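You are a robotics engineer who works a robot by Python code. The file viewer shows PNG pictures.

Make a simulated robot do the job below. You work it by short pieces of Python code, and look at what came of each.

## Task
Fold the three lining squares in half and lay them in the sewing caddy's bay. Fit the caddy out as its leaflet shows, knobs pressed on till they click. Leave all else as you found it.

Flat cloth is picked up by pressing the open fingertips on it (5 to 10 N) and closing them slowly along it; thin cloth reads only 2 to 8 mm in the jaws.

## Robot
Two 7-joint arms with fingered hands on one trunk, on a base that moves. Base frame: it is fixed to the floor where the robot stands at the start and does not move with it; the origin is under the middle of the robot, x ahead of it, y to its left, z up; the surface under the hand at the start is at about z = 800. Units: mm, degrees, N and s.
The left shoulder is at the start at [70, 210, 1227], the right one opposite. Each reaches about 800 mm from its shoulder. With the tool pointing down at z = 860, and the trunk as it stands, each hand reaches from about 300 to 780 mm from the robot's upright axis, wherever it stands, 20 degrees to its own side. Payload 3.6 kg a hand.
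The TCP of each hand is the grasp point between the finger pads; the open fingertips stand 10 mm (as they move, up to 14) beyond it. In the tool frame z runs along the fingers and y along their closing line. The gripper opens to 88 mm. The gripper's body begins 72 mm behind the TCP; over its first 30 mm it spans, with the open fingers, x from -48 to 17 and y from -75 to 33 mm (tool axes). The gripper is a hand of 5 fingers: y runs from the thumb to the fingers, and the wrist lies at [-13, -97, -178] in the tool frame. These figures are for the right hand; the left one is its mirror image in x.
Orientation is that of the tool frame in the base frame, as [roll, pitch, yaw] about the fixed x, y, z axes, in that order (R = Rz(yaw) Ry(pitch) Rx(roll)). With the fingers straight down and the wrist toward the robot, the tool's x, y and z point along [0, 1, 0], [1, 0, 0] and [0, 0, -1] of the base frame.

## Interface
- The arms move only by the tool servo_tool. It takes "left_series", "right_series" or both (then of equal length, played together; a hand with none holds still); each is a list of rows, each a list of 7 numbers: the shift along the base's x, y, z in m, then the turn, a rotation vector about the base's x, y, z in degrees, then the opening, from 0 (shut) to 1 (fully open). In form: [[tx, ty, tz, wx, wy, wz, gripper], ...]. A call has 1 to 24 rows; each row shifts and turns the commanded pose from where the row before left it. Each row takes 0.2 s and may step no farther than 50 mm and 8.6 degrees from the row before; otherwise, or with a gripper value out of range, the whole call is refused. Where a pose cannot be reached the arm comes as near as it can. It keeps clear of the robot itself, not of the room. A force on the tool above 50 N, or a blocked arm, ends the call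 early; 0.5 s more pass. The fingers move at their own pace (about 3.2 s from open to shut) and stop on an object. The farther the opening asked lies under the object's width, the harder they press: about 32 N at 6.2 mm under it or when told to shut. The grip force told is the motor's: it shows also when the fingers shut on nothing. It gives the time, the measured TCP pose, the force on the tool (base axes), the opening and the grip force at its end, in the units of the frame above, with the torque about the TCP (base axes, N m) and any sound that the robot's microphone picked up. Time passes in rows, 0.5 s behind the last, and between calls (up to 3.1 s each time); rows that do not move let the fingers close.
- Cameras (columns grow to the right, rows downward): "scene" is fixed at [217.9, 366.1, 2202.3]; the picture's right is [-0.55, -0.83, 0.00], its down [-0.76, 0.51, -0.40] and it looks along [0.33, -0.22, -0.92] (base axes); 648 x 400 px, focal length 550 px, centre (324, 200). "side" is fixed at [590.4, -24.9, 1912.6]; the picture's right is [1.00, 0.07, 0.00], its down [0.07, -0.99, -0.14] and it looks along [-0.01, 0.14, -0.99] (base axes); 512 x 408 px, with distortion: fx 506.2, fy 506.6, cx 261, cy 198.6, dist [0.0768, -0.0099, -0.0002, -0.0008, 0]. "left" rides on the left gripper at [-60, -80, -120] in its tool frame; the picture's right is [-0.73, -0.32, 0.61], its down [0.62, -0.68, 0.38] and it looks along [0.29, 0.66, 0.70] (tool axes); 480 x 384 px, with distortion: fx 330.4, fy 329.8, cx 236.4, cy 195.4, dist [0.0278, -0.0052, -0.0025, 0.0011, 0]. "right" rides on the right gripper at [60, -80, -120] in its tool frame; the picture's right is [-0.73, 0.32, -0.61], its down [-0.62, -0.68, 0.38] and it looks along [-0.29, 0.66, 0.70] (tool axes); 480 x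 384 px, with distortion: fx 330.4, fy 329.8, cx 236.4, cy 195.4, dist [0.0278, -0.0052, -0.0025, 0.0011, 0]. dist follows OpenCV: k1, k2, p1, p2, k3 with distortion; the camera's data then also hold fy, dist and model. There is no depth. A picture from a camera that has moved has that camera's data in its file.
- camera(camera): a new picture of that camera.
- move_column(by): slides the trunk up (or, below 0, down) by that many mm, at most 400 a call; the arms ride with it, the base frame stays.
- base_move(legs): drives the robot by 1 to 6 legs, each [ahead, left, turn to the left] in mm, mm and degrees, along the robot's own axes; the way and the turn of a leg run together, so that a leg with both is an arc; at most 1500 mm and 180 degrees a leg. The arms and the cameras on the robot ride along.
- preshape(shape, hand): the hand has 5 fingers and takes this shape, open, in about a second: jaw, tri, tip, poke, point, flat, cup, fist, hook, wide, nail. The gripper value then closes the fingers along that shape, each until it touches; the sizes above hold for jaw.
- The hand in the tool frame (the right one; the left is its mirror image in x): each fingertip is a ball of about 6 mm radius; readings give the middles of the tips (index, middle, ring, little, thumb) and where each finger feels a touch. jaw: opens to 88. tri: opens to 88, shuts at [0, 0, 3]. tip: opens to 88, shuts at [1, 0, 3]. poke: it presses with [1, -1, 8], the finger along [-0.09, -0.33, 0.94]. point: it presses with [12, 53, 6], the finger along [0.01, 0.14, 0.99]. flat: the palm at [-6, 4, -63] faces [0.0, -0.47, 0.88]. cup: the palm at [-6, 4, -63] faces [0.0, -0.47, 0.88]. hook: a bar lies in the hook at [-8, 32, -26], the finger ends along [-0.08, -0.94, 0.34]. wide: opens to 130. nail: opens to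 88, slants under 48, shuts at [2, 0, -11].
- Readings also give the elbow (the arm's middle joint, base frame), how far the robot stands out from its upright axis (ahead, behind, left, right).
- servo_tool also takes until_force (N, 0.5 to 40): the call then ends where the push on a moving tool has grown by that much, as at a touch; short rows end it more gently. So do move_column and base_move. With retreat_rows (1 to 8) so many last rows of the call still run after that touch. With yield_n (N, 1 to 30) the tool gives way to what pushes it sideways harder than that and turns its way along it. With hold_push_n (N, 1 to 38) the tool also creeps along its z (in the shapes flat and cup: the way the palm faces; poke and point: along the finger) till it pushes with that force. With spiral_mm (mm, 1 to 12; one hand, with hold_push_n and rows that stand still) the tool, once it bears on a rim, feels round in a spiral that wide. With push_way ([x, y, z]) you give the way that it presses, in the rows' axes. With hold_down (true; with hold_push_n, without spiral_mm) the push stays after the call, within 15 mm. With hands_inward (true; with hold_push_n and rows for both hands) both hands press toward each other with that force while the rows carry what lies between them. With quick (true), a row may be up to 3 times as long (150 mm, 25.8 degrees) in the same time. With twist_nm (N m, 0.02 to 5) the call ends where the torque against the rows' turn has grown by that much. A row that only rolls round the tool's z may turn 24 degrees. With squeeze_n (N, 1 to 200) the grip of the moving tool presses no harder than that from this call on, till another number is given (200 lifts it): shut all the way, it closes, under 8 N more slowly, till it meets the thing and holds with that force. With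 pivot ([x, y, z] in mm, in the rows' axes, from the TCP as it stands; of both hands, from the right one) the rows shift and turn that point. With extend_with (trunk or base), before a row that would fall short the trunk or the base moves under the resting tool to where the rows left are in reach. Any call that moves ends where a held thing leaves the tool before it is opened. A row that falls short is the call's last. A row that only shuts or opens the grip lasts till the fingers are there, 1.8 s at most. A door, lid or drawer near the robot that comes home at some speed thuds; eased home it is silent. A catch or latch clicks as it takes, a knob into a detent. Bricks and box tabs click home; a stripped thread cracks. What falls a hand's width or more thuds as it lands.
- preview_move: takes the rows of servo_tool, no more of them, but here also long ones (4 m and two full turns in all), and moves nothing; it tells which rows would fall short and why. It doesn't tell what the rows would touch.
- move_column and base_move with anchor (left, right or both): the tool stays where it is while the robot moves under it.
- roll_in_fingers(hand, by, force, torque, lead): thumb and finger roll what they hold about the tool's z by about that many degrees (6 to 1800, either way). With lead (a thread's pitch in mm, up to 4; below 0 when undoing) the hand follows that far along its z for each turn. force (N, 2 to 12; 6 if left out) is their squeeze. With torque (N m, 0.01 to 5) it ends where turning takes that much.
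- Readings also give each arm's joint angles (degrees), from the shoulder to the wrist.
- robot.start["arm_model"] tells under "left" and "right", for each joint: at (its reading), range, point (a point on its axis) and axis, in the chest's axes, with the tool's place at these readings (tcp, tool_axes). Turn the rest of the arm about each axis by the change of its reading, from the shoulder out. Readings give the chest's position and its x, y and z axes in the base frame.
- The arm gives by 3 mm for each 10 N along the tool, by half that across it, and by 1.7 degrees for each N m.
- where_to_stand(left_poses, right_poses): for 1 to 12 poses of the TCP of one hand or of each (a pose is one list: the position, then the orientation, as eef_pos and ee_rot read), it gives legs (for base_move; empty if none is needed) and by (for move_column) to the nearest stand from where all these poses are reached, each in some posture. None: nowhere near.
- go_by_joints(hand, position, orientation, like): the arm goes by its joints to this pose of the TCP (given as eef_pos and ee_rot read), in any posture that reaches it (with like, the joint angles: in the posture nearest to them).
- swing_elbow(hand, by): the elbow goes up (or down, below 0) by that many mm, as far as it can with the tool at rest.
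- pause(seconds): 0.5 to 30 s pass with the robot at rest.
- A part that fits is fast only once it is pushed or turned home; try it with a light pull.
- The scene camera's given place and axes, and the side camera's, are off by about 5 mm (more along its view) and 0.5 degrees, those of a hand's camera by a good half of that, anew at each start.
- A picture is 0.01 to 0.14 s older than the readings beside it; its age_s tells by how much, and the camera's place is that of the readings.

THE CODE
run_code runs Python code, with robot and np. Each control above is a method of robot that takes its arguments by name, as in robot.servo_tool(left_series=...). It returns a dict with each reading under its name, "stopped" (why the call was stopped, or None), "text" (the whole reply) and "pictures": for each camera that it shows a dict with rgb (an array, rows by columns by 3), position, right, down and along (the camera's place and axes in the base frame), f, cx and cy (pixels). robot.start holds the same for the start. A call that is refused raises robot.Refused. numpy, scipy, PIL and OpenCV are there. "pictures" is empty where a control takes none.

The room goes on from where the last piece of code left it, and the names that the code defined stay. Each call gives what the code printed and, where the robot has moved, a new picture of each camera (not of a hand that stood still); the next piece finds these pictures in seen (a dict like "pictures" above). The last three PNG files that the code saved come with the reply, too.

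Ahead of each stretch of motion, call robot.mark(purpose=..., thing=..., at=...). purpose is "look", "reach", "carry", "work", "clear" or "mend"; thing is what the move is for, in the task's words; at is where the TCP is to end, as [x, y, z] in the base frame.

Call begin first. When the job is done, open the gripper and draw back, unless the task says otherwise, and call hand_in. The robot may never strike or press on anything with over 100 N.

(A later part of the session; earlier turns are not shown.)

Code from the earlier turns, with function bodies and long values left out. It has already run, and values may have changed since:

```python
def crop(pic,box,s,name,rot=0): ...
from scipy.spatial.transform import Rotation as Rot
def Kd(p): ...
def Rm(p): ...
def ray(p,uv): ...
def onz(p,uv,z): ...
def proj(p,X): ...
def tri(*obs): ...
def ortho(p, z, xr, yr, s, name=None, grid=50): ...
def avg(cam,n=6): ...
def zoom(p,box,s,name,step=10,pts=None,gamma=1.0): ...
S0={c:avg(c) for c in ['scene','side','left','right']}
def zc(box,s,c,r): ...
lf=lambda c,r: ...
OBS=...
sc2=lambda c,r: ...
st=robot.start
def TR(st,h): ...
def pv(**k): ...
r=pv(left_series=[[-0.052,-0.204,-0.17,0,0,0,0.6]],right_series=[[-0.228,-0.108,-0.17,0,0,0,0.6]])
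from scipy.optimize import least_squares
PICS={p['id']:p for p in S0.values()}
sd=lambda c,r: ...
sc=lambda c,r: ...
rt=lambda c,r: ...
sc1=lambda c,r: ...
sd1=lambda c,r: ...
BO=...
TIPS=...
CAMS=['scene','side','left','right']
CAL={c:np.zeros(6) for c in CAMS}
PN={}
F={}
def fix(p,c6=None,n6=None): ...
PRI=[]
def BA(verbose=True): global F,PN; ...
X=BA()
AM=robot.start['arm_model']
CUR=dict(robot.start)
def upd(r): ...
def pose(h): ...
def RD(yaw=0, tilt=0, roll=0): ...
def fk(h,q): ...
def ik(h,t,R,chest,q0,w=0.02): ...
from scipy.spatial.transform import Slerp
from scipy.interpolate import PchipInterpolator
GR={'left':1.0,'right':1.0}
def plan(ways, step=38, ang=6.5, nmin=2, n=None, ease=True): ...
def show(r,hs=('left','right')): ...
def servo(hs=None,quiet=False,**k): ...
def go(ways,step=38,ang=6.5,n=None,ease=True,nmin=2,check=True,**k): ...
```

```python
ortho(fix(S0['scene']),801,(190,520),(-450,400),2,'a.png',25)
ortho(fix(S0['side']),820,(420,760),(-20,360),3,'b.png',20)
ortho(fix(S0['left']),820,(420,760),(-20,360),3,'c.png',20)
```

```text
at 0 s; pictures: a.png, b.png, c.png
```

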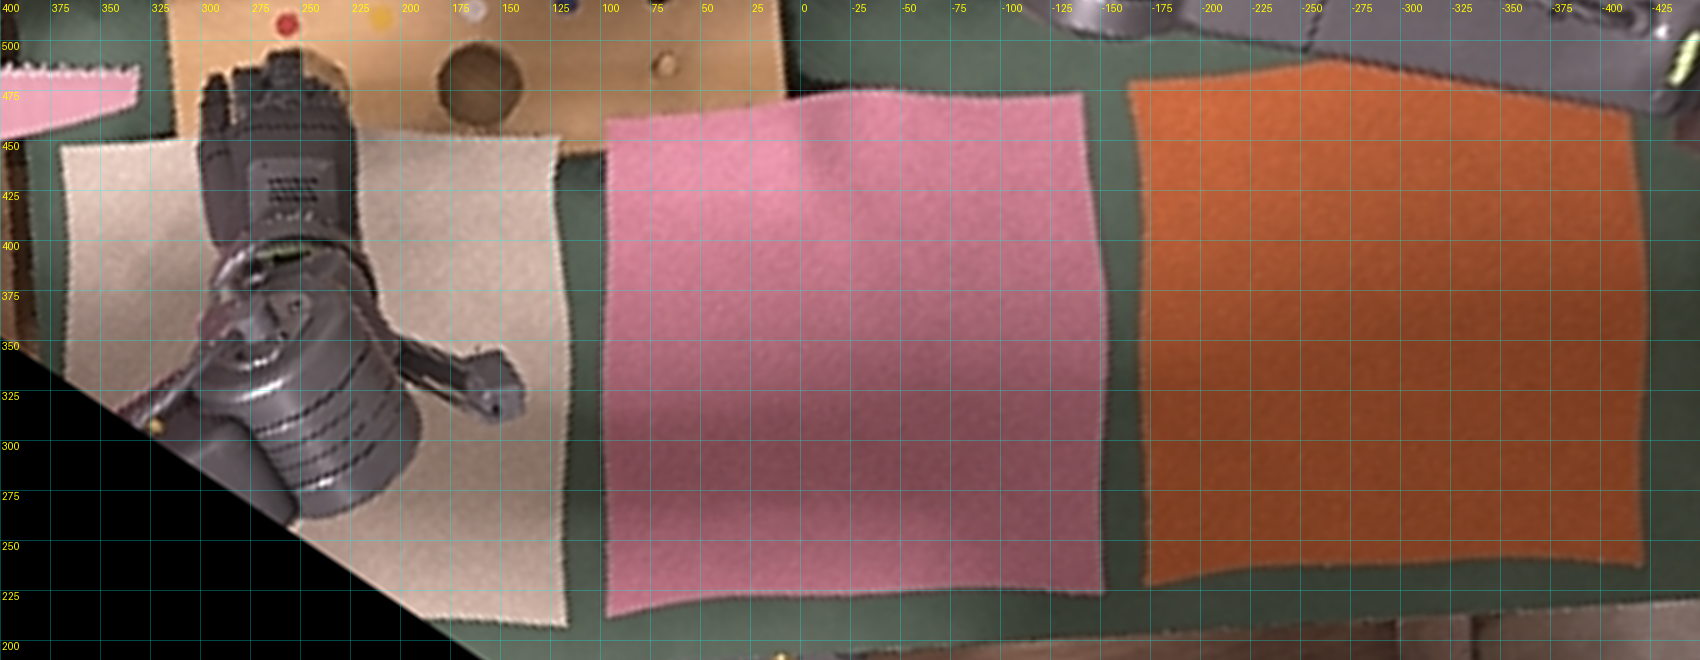

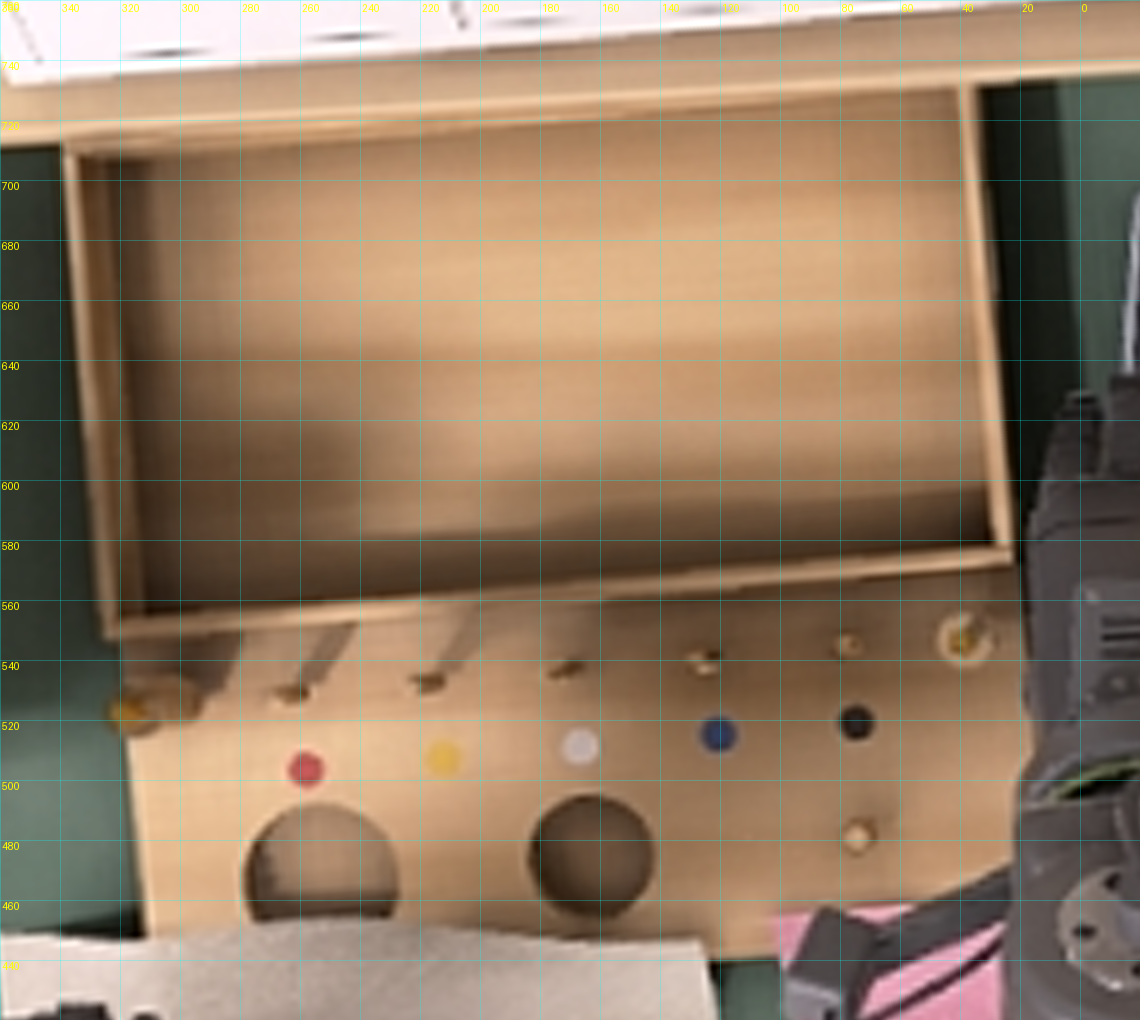

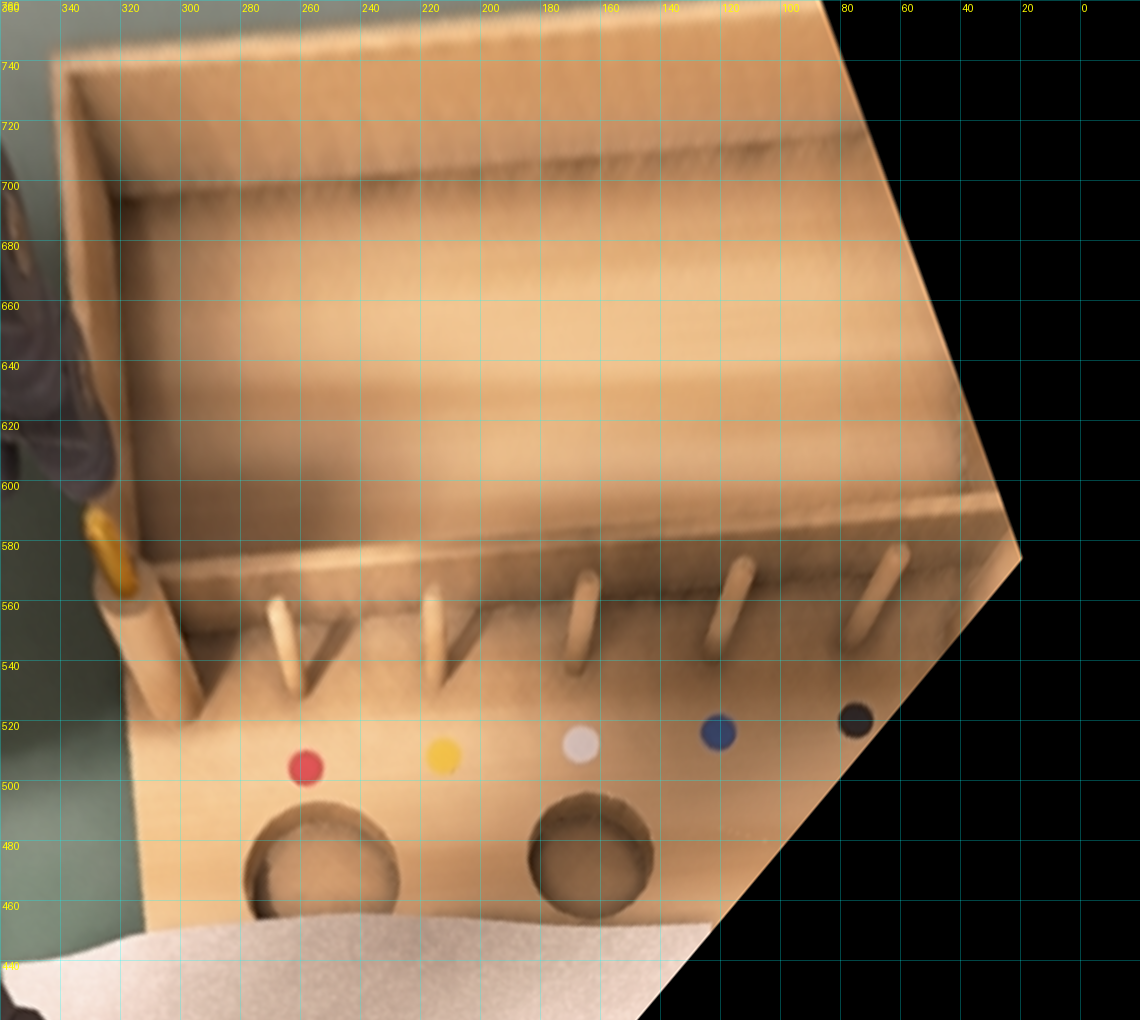

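```python
robot.mark(purpose='reach',thing='pink lining square',at=[339,63,826])
r=go({'left':[((395,205,935),None,.9),((350,85,868),RD(2.5),.8),((339.5,63,828),RD(2.5),.78)],
      'right':[((490,-75,955),None,.9),((368,-116,872),RD(2.5),.8),((347.5,-116,828),RD(2.5),.78)]})
print(CUR['left_fingertips'],CUR['right_fingertips'])
```

```text
t 3.6 stopped: None chest [3.1, -0.7, 1229.1] base [3.8, 0.1, 0.0]
  left [338.5, 62.4, 829.3] [-180.0, -0.1, 92.7] F [0.1, 0.1, 0.0] M [0.01, 0.02, 0.0] w 68.0 gf 0.1 elb [376.0, 237.0, 1206.0] q [90.0, 8.2, -143.8, 128.8, 25.5, -81.3, 148.3]
  right [347.2, -117.2, 828.7] [-180.0, 0.2, 92.4] F [0.0, 0.7, 0.9] M [-0.09, 0.05, -0.03] w 58.2 gf 0.1 elb [309.0, -384.0, 1144.0] q [74.5, 38.7, -128.9, 132.4, 8.7, -80.3, 116.5]
   left joints allow a turn about the tool's z of : [90.0, -20.0]
   right joints allow a turn about the tool's z of : [0.0, -70.0]
[[-5.4, 40.5, 3.3], [8.6, 40.1, 3.6], [22.4, 41.6, 0.1], [36.4, 40.7, -12.5], [0.0, -40.5, 2.0]] [[4.5, 36.6, 5.1], [-9.5, 36.6, 2.9], [-23.6, 41.8, 0.7], [-35.9, 42.1, -13.0], [-0.1, -28.4, 3.4]]
at 4 s; pictures: scene, right, left, side
```

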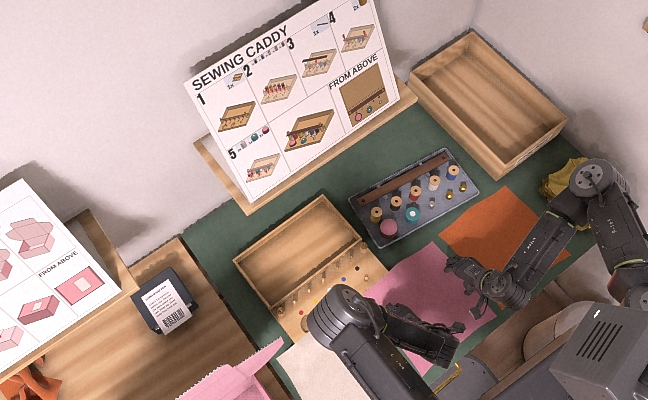

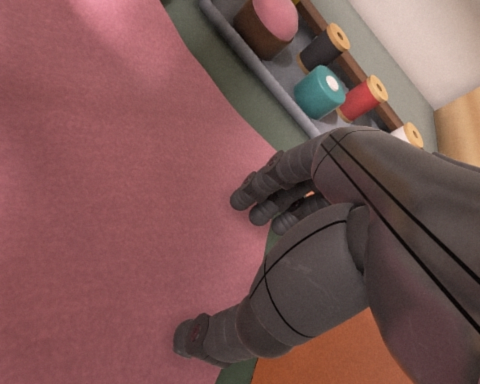

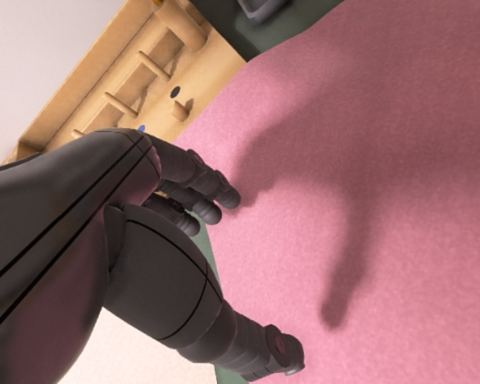

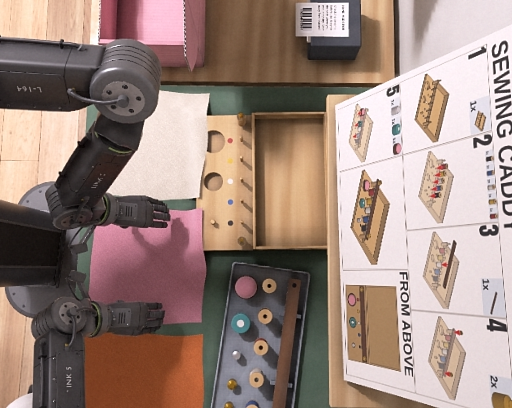

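```python
def snap(tag,cams=('scene','side','left','right'),n=4):
    out={}
    for c in cams:
        p=avg(c,n); p['cam']=c; p['id']=c+tag
        if c in('left','right'): p['tool']=pose(c)
        PICS[p['id']]=p; out[c]=p
    return out
r=upd(robot.pause(seconds=0.5)); print(r['text'])
S1=snap('1')
zoom(S1['side'],(200,250,330,408),7,'a.png')
zoom(S1['scene'],(335,135,495,260),8,'b.png')
zoom(S1['right'],(190,0,450,160),5,'c.png',20)
```

```text
time_s: 4.2
left_eef_pos: [338.5, 62.5, 829.2]
left_ee_rot: [-180.0, -0.1, 92.7]
left_force: [0.4, 0.3, 0.2]
left_mean force: [0.04, 0.28, 0.25]
left_moment: [-0.02, 0.07, -0.01]
left_gripper_width: 68.0
left_grip_force: 0.1
left_shape: jaw
left_fingertips: [[-5.4, 40.5, 3.3], [8.6, 40.1, 3.6], [22.4, 41.6, 0.1], [36.4, 40.7, -12.5], [0.0, -40.5, 2.0]]
left_joint angles: [90.0, 8.2, -143.8, 128.8, 25.5, -81.3, 148.3]
left_elbow: [376.0, 237.0, 1206.0]
right_eef_pos: [347.2, -117.1, 828.7]
right_ee_rot: [-180.0, 0.2, 92.4]
right_force: [-0.1, 0.5, 1.1]
right_mean force: [0.04, 0.66, 0.99]
right_moment: [-0.07, 0.06, -0.02]
right_gripper_width: 68.3
right_grip_force: 0.2
right_shape: jaw
right_fingertips: [[5.3, 40.6, 3.8], [-8.3, 40.9, 3.0], [-23.6, 41.8, 0.7], [-35.9, 42.1, -13.0], [0.4, -41.2, 2.3]]
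right_joint angles: [74.5, 38.7, -128.9, 132.4, 8.7, -80.3, 116.5]
right_elbow: [309.0, -384.0, 1144.0]
trunk travel left (down, up): [-763.0, 177.0]
robot x, y, heading: [3.8, 0.1, 0.0]
stands out: [450.0, 270.0, 310.0, 460.0]
chest position: [3.1, -0.6, 1229.1]
chest axes: [[1.0, 0.0, -0.0025], [0.0, 1.0, 0.0005], [0.0025, -0.0005, 1.0]]
at 4 s; pictures: scene, side, a.png, b.png, c.png
```

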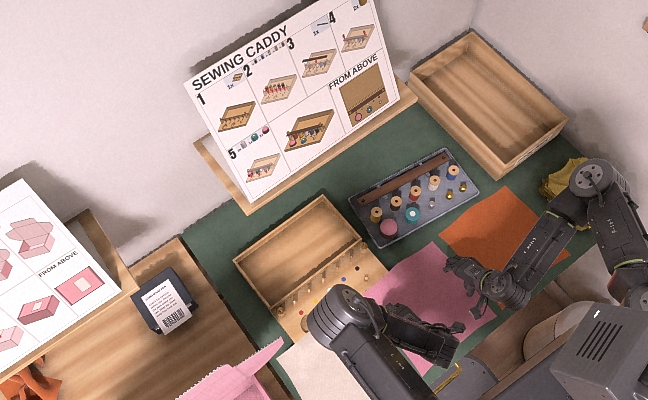

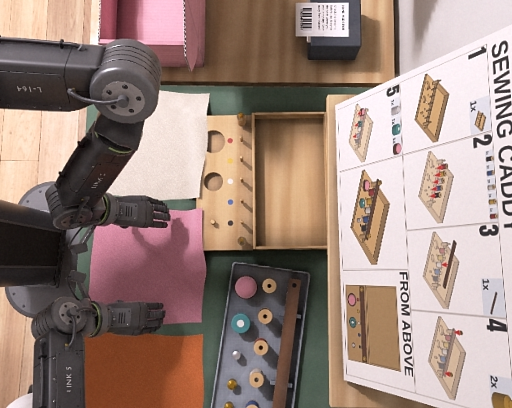

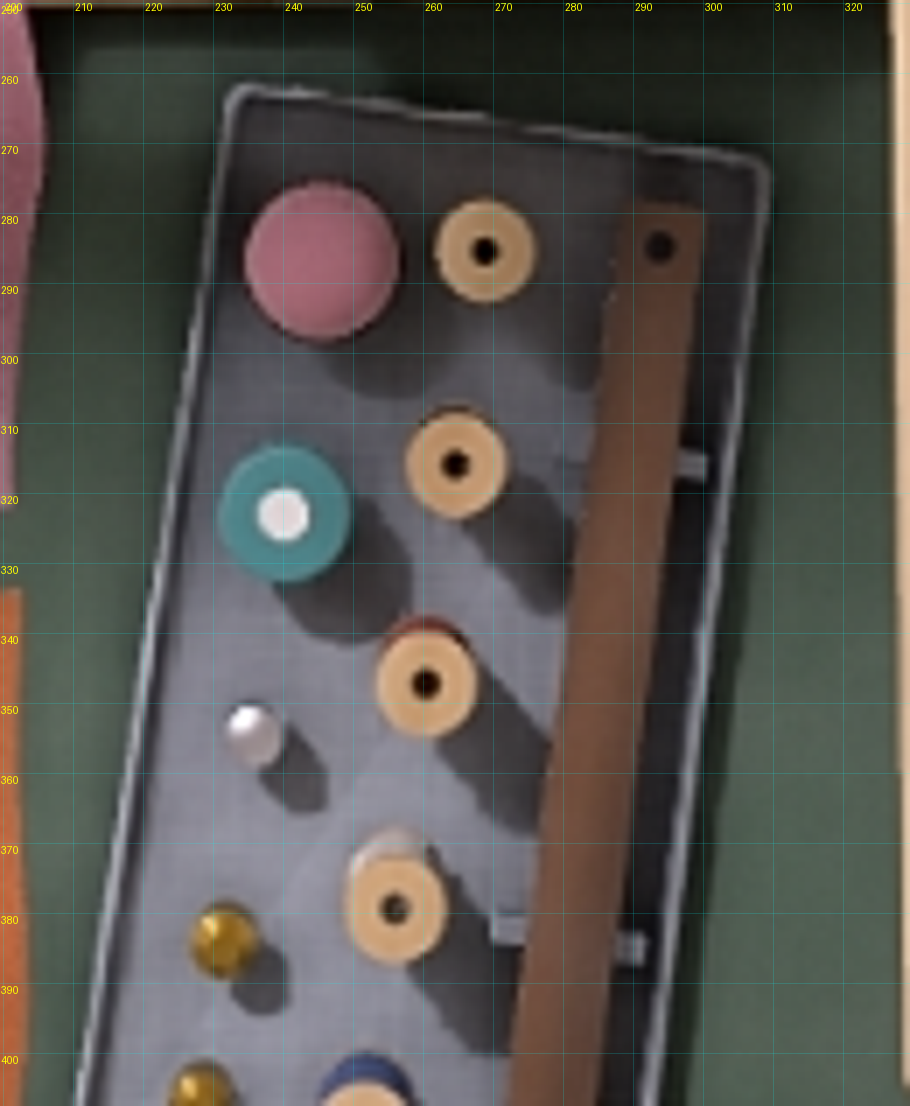

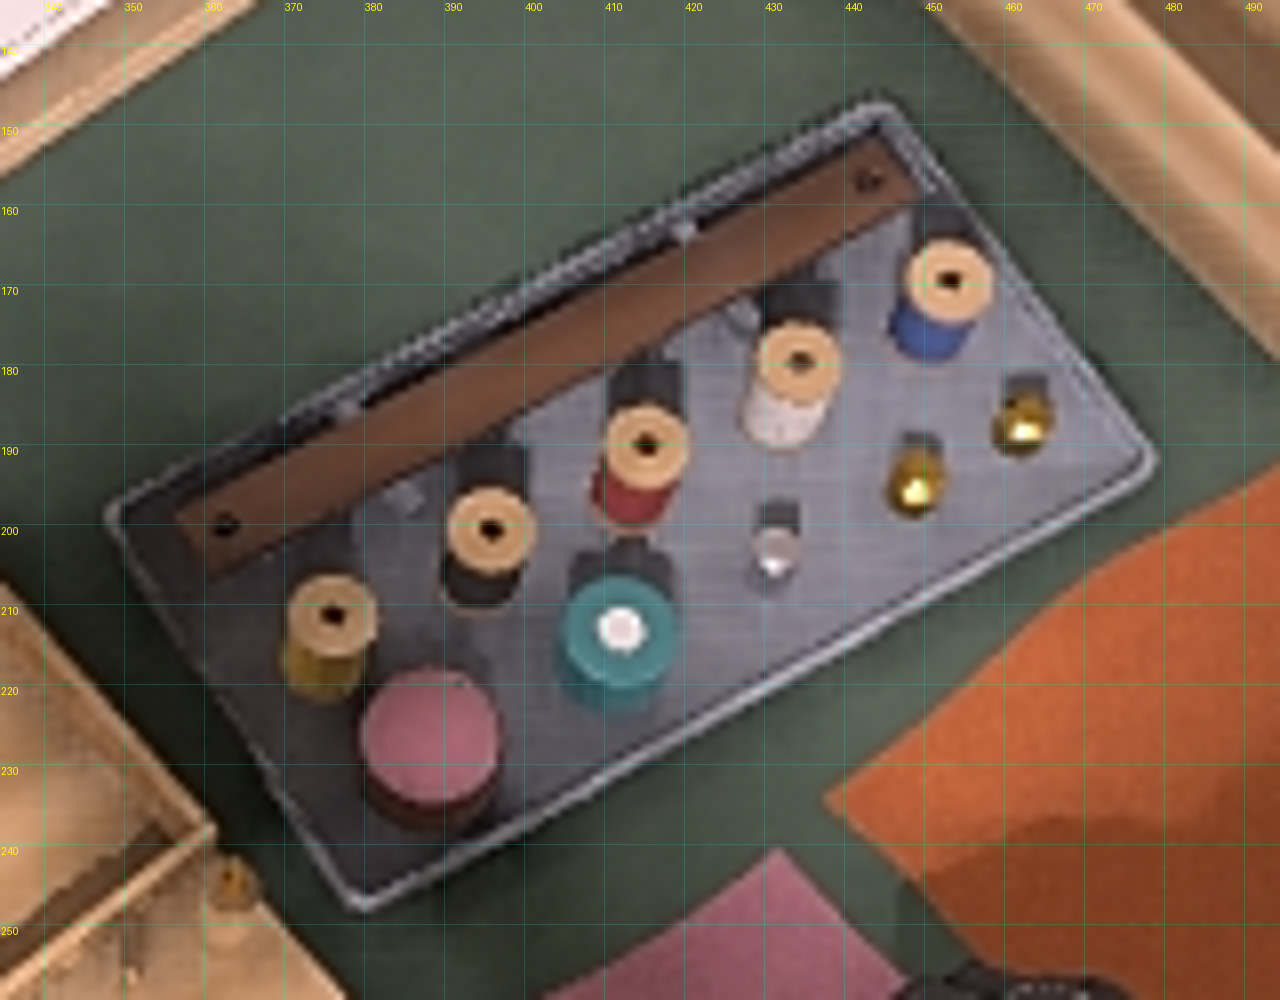

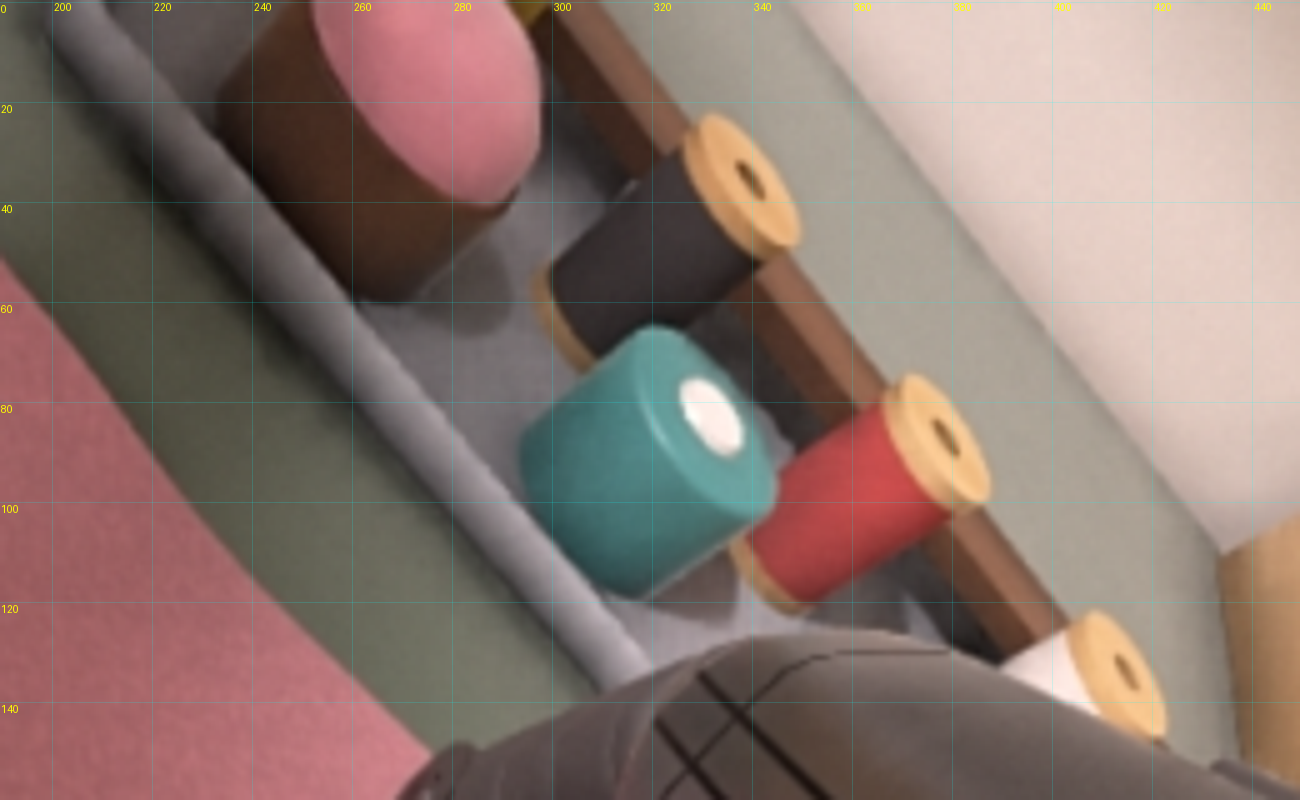

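```python
sd=lambda c,r: zc((200,250),7,c,r); sc=lambda c,r: zc((335,135),8,c,r); rt=lambda c,r: zc((190,0),5,c,r)
BO+=[('side0','spY',sd(485,251),.35),('side0','spK',sd(455,464),.35),('side0','tape',sd(283,514),.35),
('scene0','spK',sc(491,530),.4),('scene0','tape',sc(621,629),.4),('scene0','barL',sc(224,527),.5),('scene0','spB',sc(949,280),.4),
('right1','spK',rt(751,180),.4),('right1','spR',rt(946,438),.4),('right1','spW',rt(1127,672),.4),('right1','tape',rt(712,416),.4)]
X=BA()
for k in('spY','spK','spR','spW','tape','barL','barR','red','black'): print(k,X[k])
robot.mark(purpose='reach',thing='pink lining square',at=[339,63,812])
rows=[[0,0,-.007,0,0,0,.78],[0,0,-.005,0,0,0,.78]]+[[0,0,0,0,0,0,.78]]*6
r=servo(left_series=rows,right_series=rows,hold_push_n=7)
print(CUR['left_fingertips'],CUR['right_fingertips'])
```

```text
cost 9.00329345266104 213
scene [-2.11, -0.69, 5.81, 0.08, 0.27, -0.24]
side [-0.25, -0.54, -4.72, -0.07, -0.14, 0.3]
left [0.18, -1.63, 2.15, -0.09, 0.04, 0.06]
right [0.55, -0.64, 0.19, -0.02, -0.01, 0.12]
spY [611.8 -51.9 846.9]
spK [ 607.2 -113.6  848. ]
spR [ 603.1 -176.1  847.7]
spW [ 598.8 -238.4  847.8]
tape [ 557.6 -132.8  834.5]
barL [664.7 -46.8 825.8]
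barR [ 647.9 -312.   825. ]
red [503.3 257.8 821.4]
black [519.   75.3 821.4]
t 6.2 stopped: None chest [1.9, -0.8, 1229.2] base [3.8, 0.1, 0.0]
  left [338.7, 62.4, 809.8] [179.5, -0.2, 92.7] F [-0.2, -0.5, 7.4] M [0.09, -0.21, 0.05] w 67.8 gf 0.0 elb [374.0, 235.0, 1188.0] q [86.6, 7.7, -144.8, 125.4, 23.2, -81.2, 148.4]
  right [346.4, -117.2, 809.8] [179.8, 0.2, 92.4] F [-0.2, 0.1, 4.3] M [-0.06, -0.04, 0.01] w 68.0 gf 0.0 elb [307.0, -381.0, 1131.0] q [71.6, 37.9, -129.2, 129.1, 6.2, -79.1, 117.1]
   left_mean force : [-0.12, -0.34, 4.3]
   right_mean force : [0.22, -0.17, 2.22]
   left joints allow a turn about the tool's z of : [90.0, -30.0]
   right joints allow a turn about the tool's z of : [0.0, -70.0]
[[-5.4, 40.5, 3.3], [8.6, 40.1, 3.6], [22.4, 41.6, 0.1], [36.4, 40.7, -12.5], [0.0, -40.5, 2.0]] [[5.3, 40.6, 3.8], [-8.3, 40.9, 3.0], [-23.6, 41.8, 0.7], [-35.9, 42.1, -13.0], [0.4, -41.2, 2.3]]
at 6 s; pictures: scene, right, left, side
```

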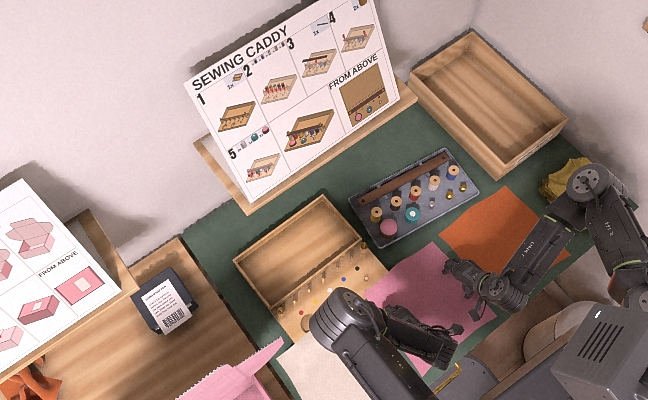

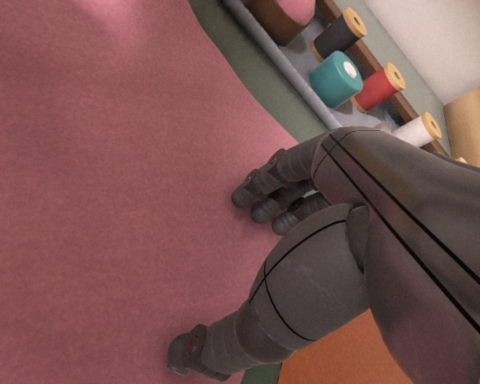

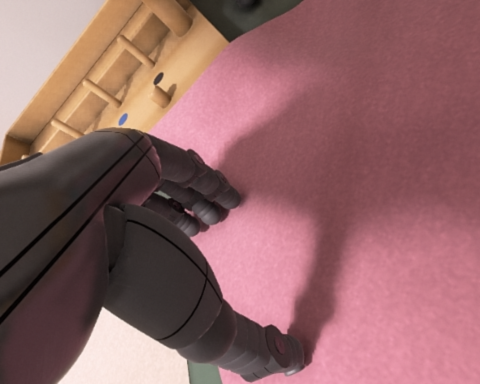

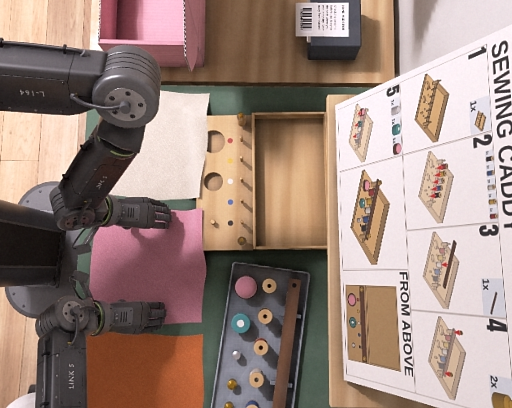

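```python
robot.mark(purpose='work',thing='pink lining square',at=[339,63,810])
rows=[[0,0,0,0,-1.0,0,.78]]+[[0,0,0,0,0,0,.78]]*4+[[0,0,0,0,0,0,g] for g in np.linspace(.78,0,14)[1:]]+[[0,0,0,0,0,0,0]]*2
r=servo(left_series=rows,right_series=rows,hold_push_n=8)
print(CUR['left_fingertips'],CUR['right_fingertips'])
```

```text
t 10.0 stopped: stopped in row 10 (right hand): the held thing left the tool; the commanded pose is now the measured one chest [3.0, -0.4, 1229.3] base [3.9, 0.1, 0.0]
  left [339.3, 62.5, 810.3] [179.3, 0.1, 92.7] F [0.4, -0.1, 7.2] M [-0.03, -0.01, 0.01] w 44.7 gf 0.1 elb [374.0, 236.0, 1187.0] q [86.5, 7.9, -144.8, 125.6, 22.6, -81.6, 148.6]
  right [347.9, -117.0, 810.3] [179.2, 0.0, 92.3] F [2.0, -0.2, 9.2] M [-0.01, 0.31, 0.02] w 44.8 gf 0.0 elb [306.0, -382.0, 1130.0] q [71.3, 38.1, -129.2, 129.2, 5.2, -79.4, 117.3]
   left_mean force : [0.71, -0.27, 7.09]
   right_mean force : [0.76, -0.07, 6.8]
   left joints allow a turn about the tool's z of : [90.0, -20.0]
   right joints allow a turn about the tool's z of : [0.0, -70.0]
   stopped in row 10 (right hand) : the held thing left the tool; the commanded pose is now the measured one
[[-5.6, 33.4, 3.5], [9.0, 26.8, 3.1], [22.9, 28.1, 0.1], [36.1, 28.9, -10.7], [-0.1, -27.9, 2.0]] [[5.3, 31.9, 2.5], [-8.5, 27.1, 2.9], [-23.7, 27.3, -0.4], [-36.2, 28.5, -10.1], [-0.8, -27.4, 2.1]]
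at 10 s; pictures: scene, right, left, side
```

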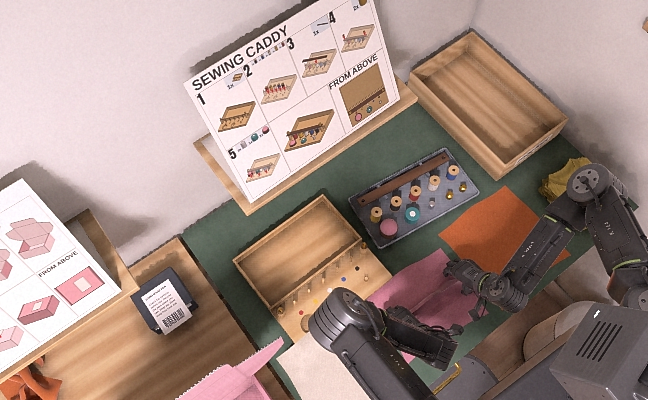

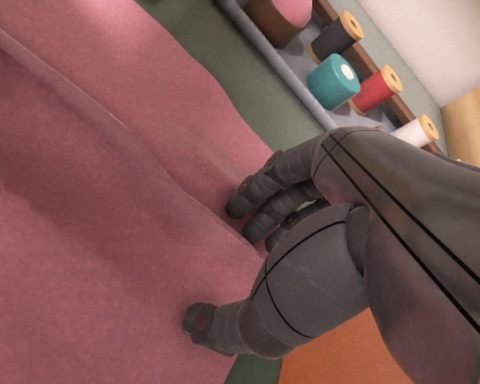

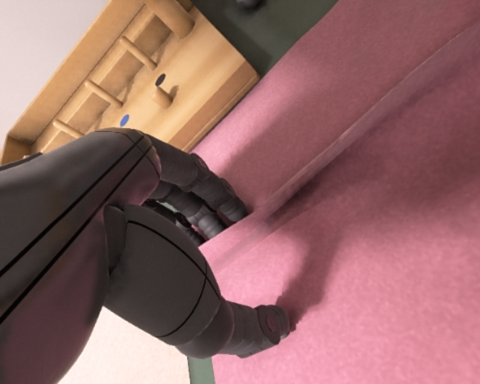

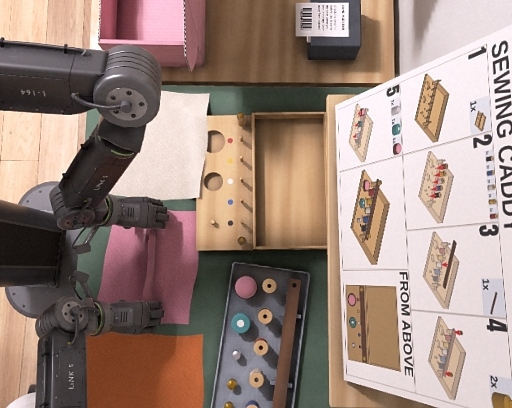

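```python
GR.update(left=.5,right=.5)
S2=snap('2',n=2)
ortho(fix(S2['side']),802,(190,520),(-200,150),3,'a.png',25)
zoom(S2['left'],(0,0,480,384),2.5,'b.png',0,gamma=.8)
zoom(S2['right'],(0,0,480,384),2.5,'c.png',0,gamma=.7)
```

```text
at 11 s; pictures: a.png, b.png, c.png
```

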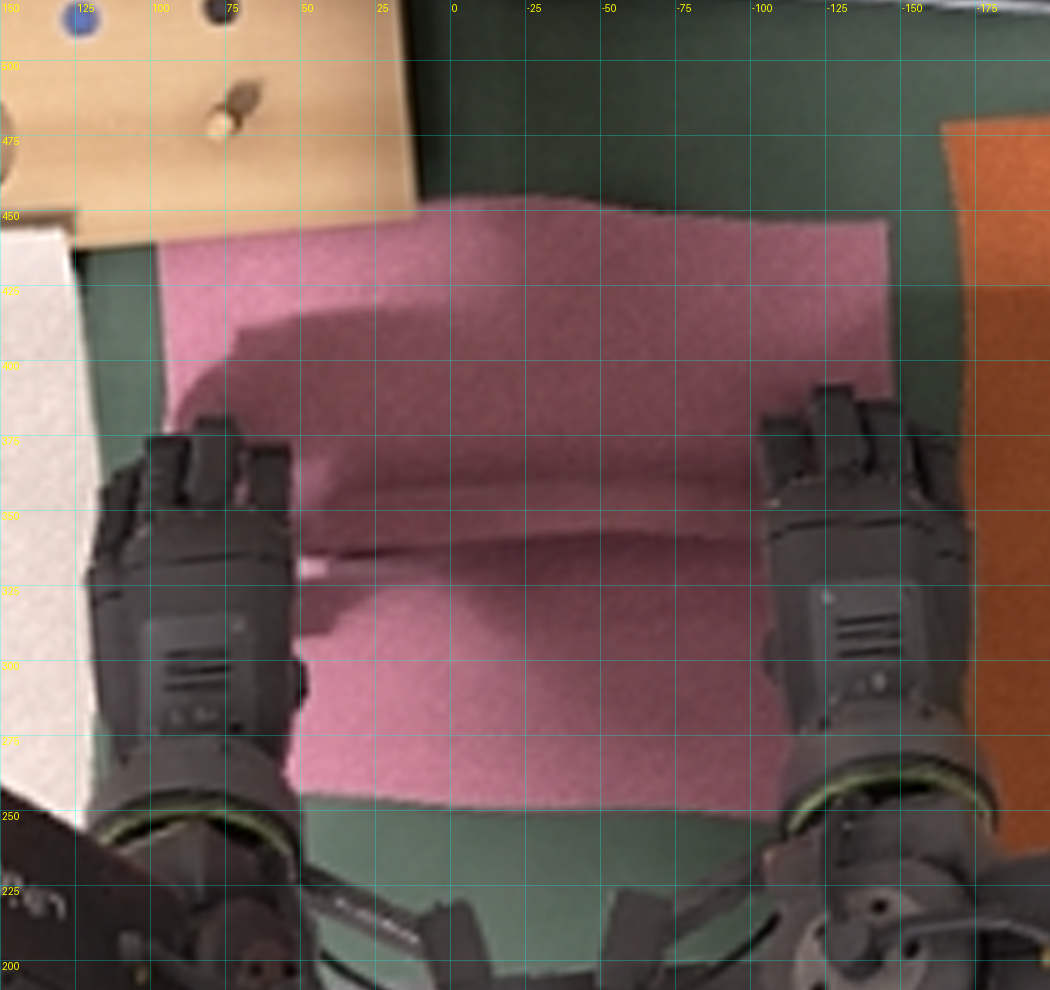

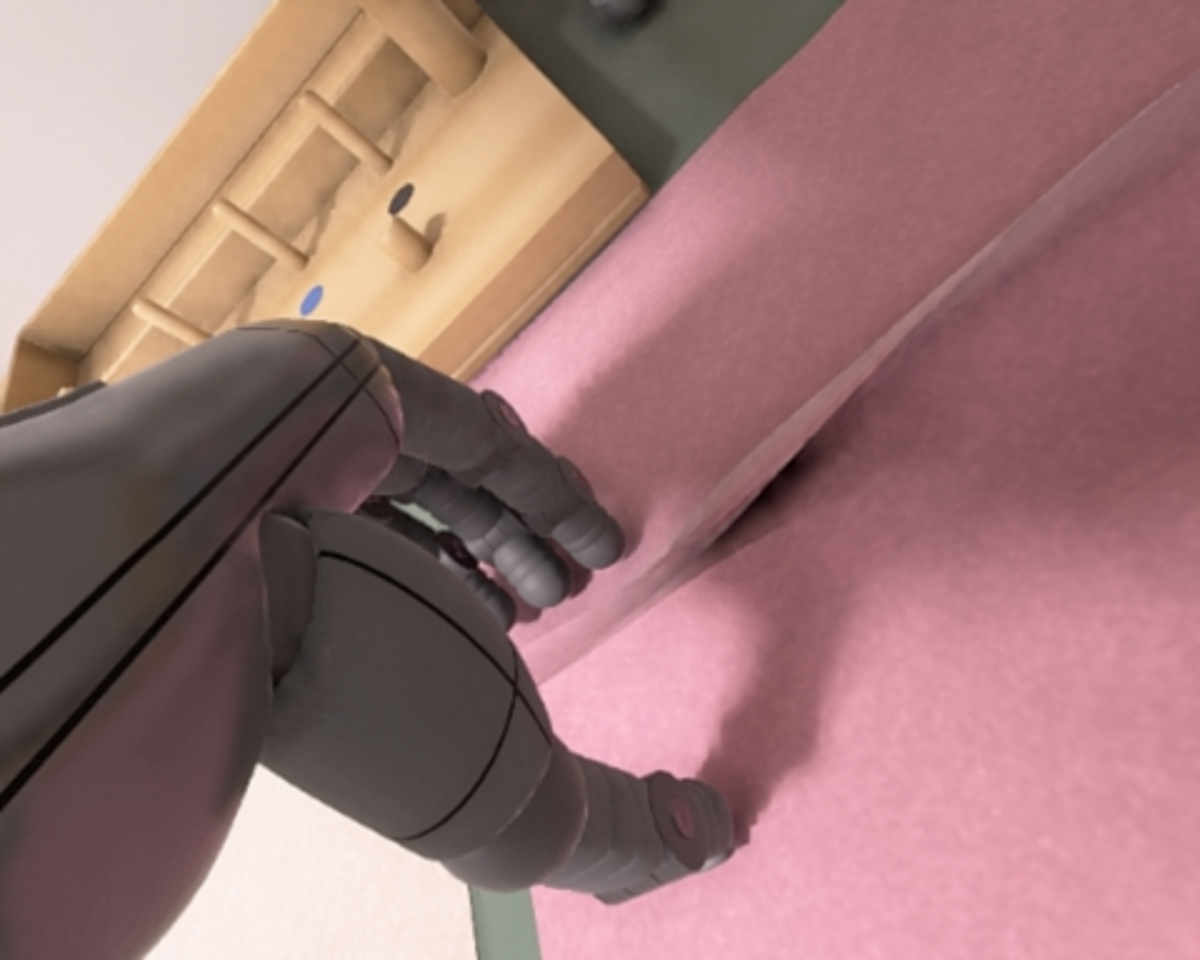

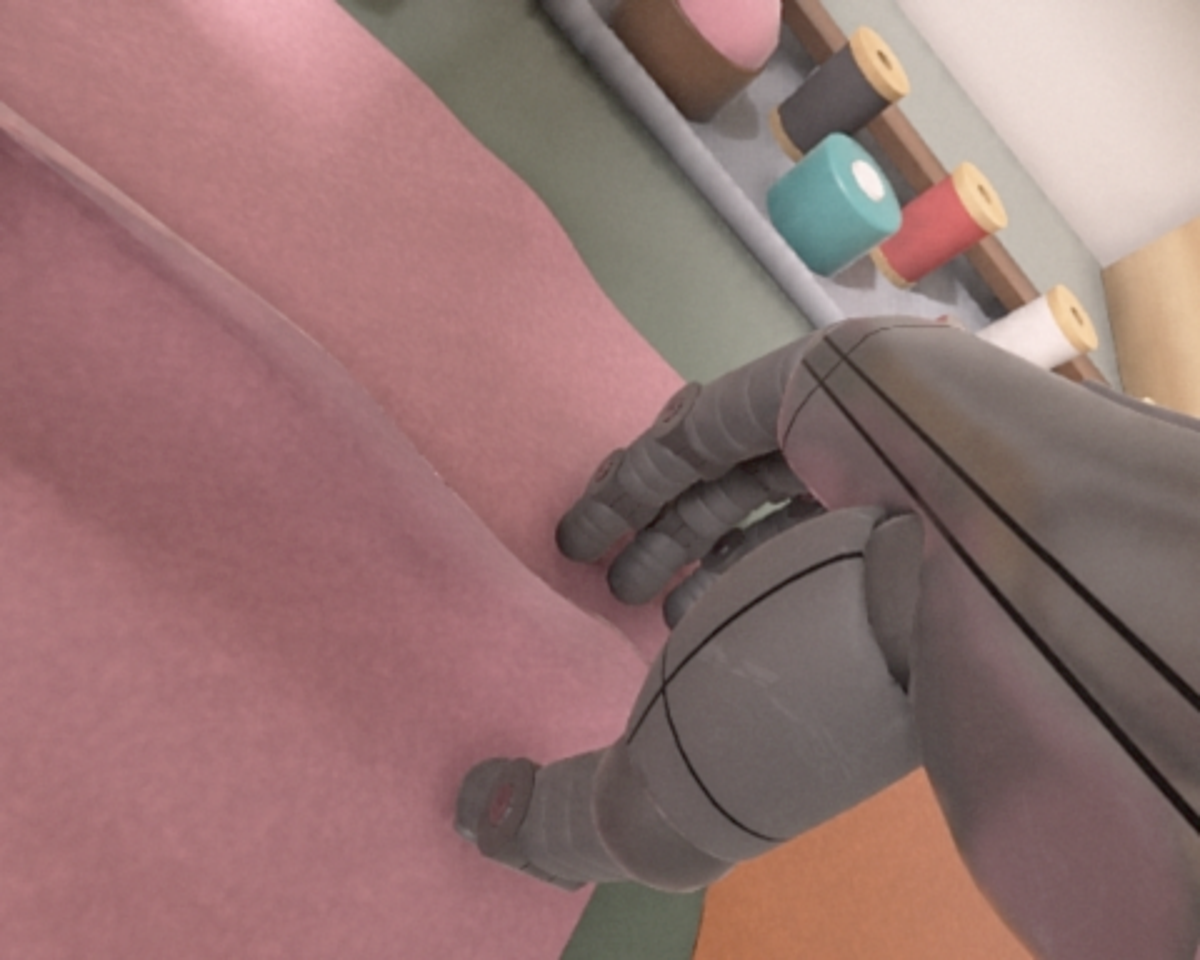

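```python
robot.mark(purpose='work',thing='pink lining square',at=[339,63,810])
rows=[[0,0,0,0,0,0,.5]]+[[0,0,0,0,0,0,g] for g in np.linspace(.5,0,9)[1:]]+[[0,0,0,0,0,0,0]]*2
r=servo(left_series=rows,right_series=rows,hold_push_n=7)
print(CUR['left_fingertips'],CUR['right_fingertips'])
```

```text
t 12.1 stopped: stopped in row 2 (left hand): the held thing left the tool; the commanded pose is now the measured one chest [2.8, -0.8, 1229.0] base [3.8, 0.1, 0.0]
  left [338.9, 62.4, 810.2] [179.1, 0.0, 92.7] F [1.4, 0.6, 6.9] M [-0.04, 0.09, -0.03] w 37.2 gf 0.1 elb [374.0, 236.0, 1186.0] q [86.4, 7.9, -144.9, 125.7, 22.5, -81.8, 148.6]
  right [346.7, -117.3, 809.6] [179.5, 0.0, 92.4] F [0.4, 0.4, 1.2] M [-0.05, 0.13, 0.0] w 23.7 gf 28.1 elb [306.0, -382.0, 1130.0] q [71.3, 38.2, -129.1, 129.2, 5.5, -79.2, 117.1]
   left_mean force : [-1.22, 0.09, 4.7]
   right_mean force : [1.77, 0.21, 5.93]
   left joints allow a turn about the tool's z of : [90.0, -20.0]
   right joints allow a turn about the tool's z of : [0.0, -70.0]
   stopped in row 2 (left hand) : the held thing left the tool; the commanded pose is now the measured one
[[-4.9, 26.1, 3.5], [8.4, 25.7, 2.9], [22.7, 24.7, 0.3], [35.8, 27.6, -9.4], [-0.2, -23.9, 2.9]] [[3.3, 11.3, 0.1], [-9.0, 15.3, -0.3], [-22.7, 18.6, 0.7], [-35.7, 21.8, -10.2], [2.0, 2.5, -6.3]]
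at 12 s; pictures: scene, right, left, side
```

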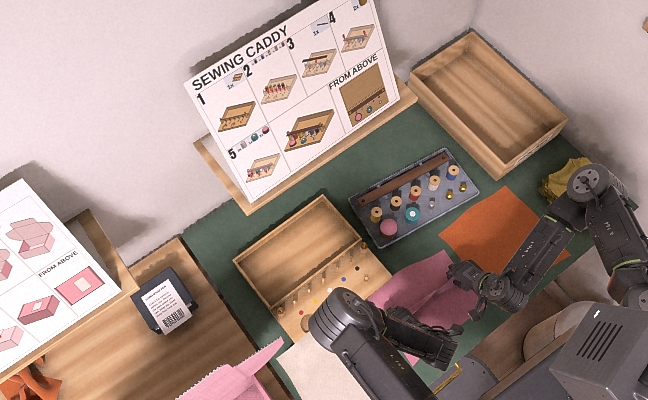

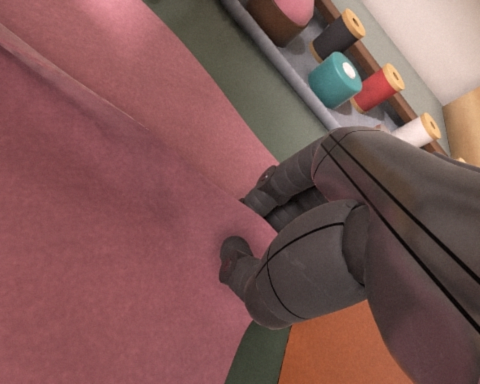

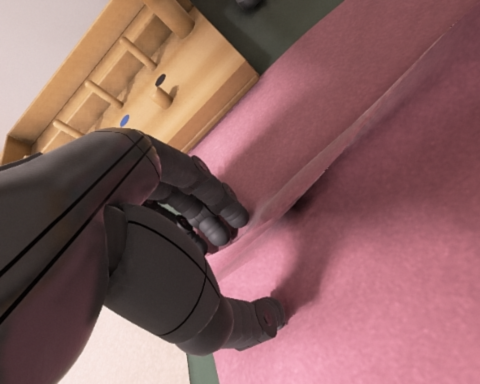

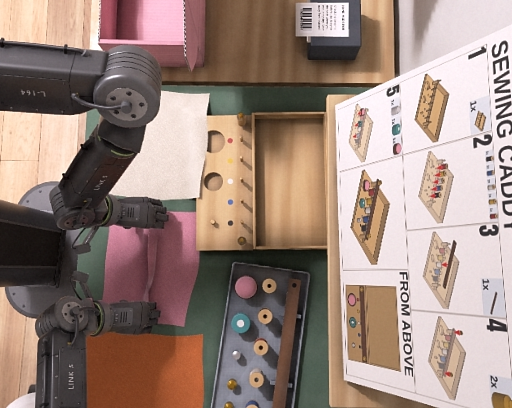

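```python
robot.mark(purpose='work',thing='pink lining square',at=[339,63,810])
rows=[[0,0,0,0,0,0,0]]*4
r=servo(left_series=rows,right_series=rows,hold_push_n=6)
print(r['text'])
```

```text
t 15.8 stopped: None chest [1.8, -0.6, 1229.1] base [3.8, 0.1, 0.0]
  left [337.9, 62.7, 809.6] [179.2, 0.0, 92.7] F [0.3, -0.4, 5.0] M [0.09, 0.06, 0.03] w 0.0 gf 31.9 elb [374.0, 237.0, 1185.0] q [86.2, 8.0, -144.8, 125.6, 22.4, -81.9, 148.4]
  right [346.5, -117.2, 810.3] [179.4, 0.0, 92.4] F [0.2, -0.4, 6.9] M [-0.05, 0.12, 0.0] w 0.0 gf 31.8 elb [305.0, -382.0, 1130.0] q [71.2, 38.2, -129.0, 129.3, 5.4, -79.2, 117.0]
   left_mean force : [-0.15, 0.3, 6.05]
   right_mean force : [0.09, -0.39, 6.39]
   left joints allow a turn about the tool's z of : [90.0, -20.0]
   right joints allow a turn about the tool's z of : [0.0, -70.0]
time_s: 15.8
left_eef_pos: [337.9, 62.7, 809.6]
left_ee_rot: [179.2, 0.0, 92.7]
left_force: [0.3, -0.4, 5.0]
left_mean force: [-0.15, 0.3, 6.05]
left_moment: [0.09, 0.06, 0.03]
left_gripper_width: 0.0
left_grip_force: 31.9
left_shape: jaw
left_fingertips: [[-5.8, 0.3, 2.9], [8.7, -2.3, 2.0], [23.1, -3.0, 1.0], [36.4, 0.2, -10.3], [-1.3, -10.1, 0.6]]
left_joint angles: [86.2, 8.0, -144.8, 125.6, 22.4, -81.9, 148.4]
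left_elbow: [374.0, 237.0, 1185.0]
right_eef_pos: [346.5, -117.2, 810.3]
right_ee_rot: [179.4, 0.0, 92.4]
right_force: [0.2, -0.4, 6.9]
right_mean force: [0.09, -0.39, 6.39]
right_moment: [-0.05, 0.12, 0.0]
right_gripper_width: 0.0
right_grip_force: 31.8
right_shape: jaw
right_fingertips: [[4.7, 3.5, 3.8], [-8.9, 2.7, 3.0], [-23.2, -1.2, 1.0], [-36.2, -0.9, -10.5], [-1.6, -5.5, 1.8]]
right_joint angles: [71.2, 38.2, -129.0, 129.3, 5.4, -79.2, 117.0]
right_elbow: [305.0, -382.0, 1130.0]
left joints allow a turn about the tool's z of: [90.0, -20.0]
right joints allow a turn about the tool's z of: [0.0, -70.0]
trunk travel left (down, up): [-765.0, 175.0]
robot x, y, heading: [3.8, 0.1, 0.0]
stands out: [450.0, 270.0, 310.0, 460.0]
chest position: [1.8, -0.6, 1229.1]
chest axes: [[1.0, -0.0001, -0.0014], [0.0001, 1.0, 0.0005], [0.0014, -0.0005, 1.0]]
at 16 s; pictures: scene, right, left, side
```

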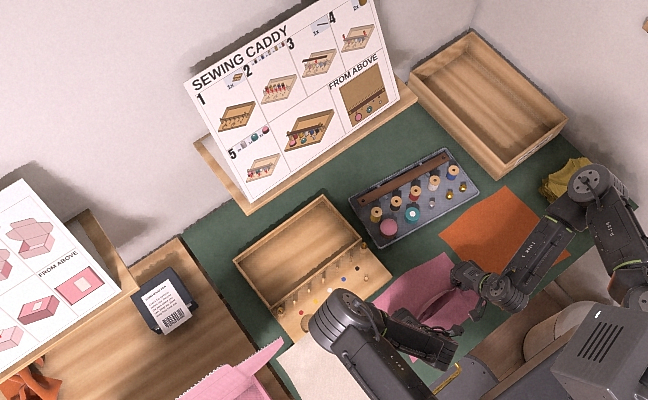

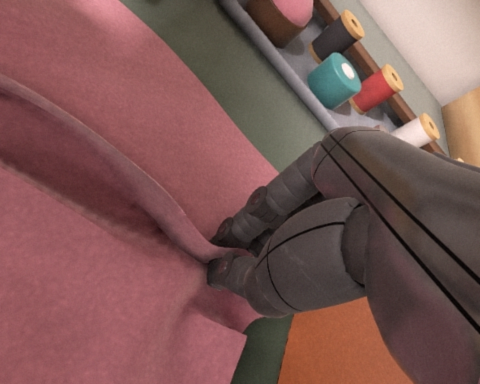

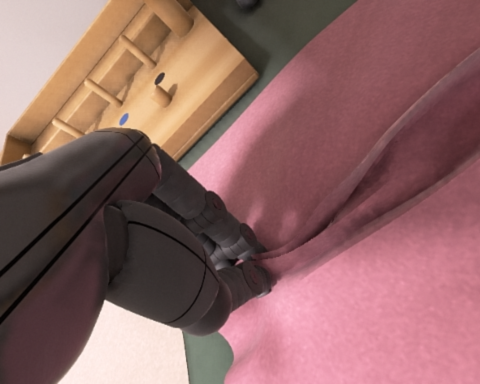

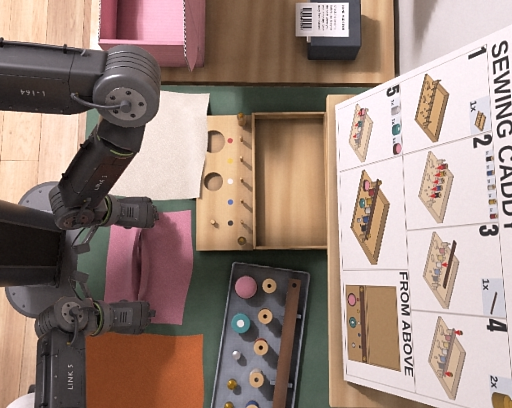

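```python
S2=snap('3',n=2)
ortho(fix(S2['side']),802,(190,520),(-200,150),3,'a.png',25)
zoom(S2['left'],(160,0,480,384),3,'b.png',0,gamma=.8)
zoom(S2['right'],(0,0,320,384),3,'c.png',0,gamma=.7)
```

```text
at 16 s; pictures: a.png, b.png, c.png
```

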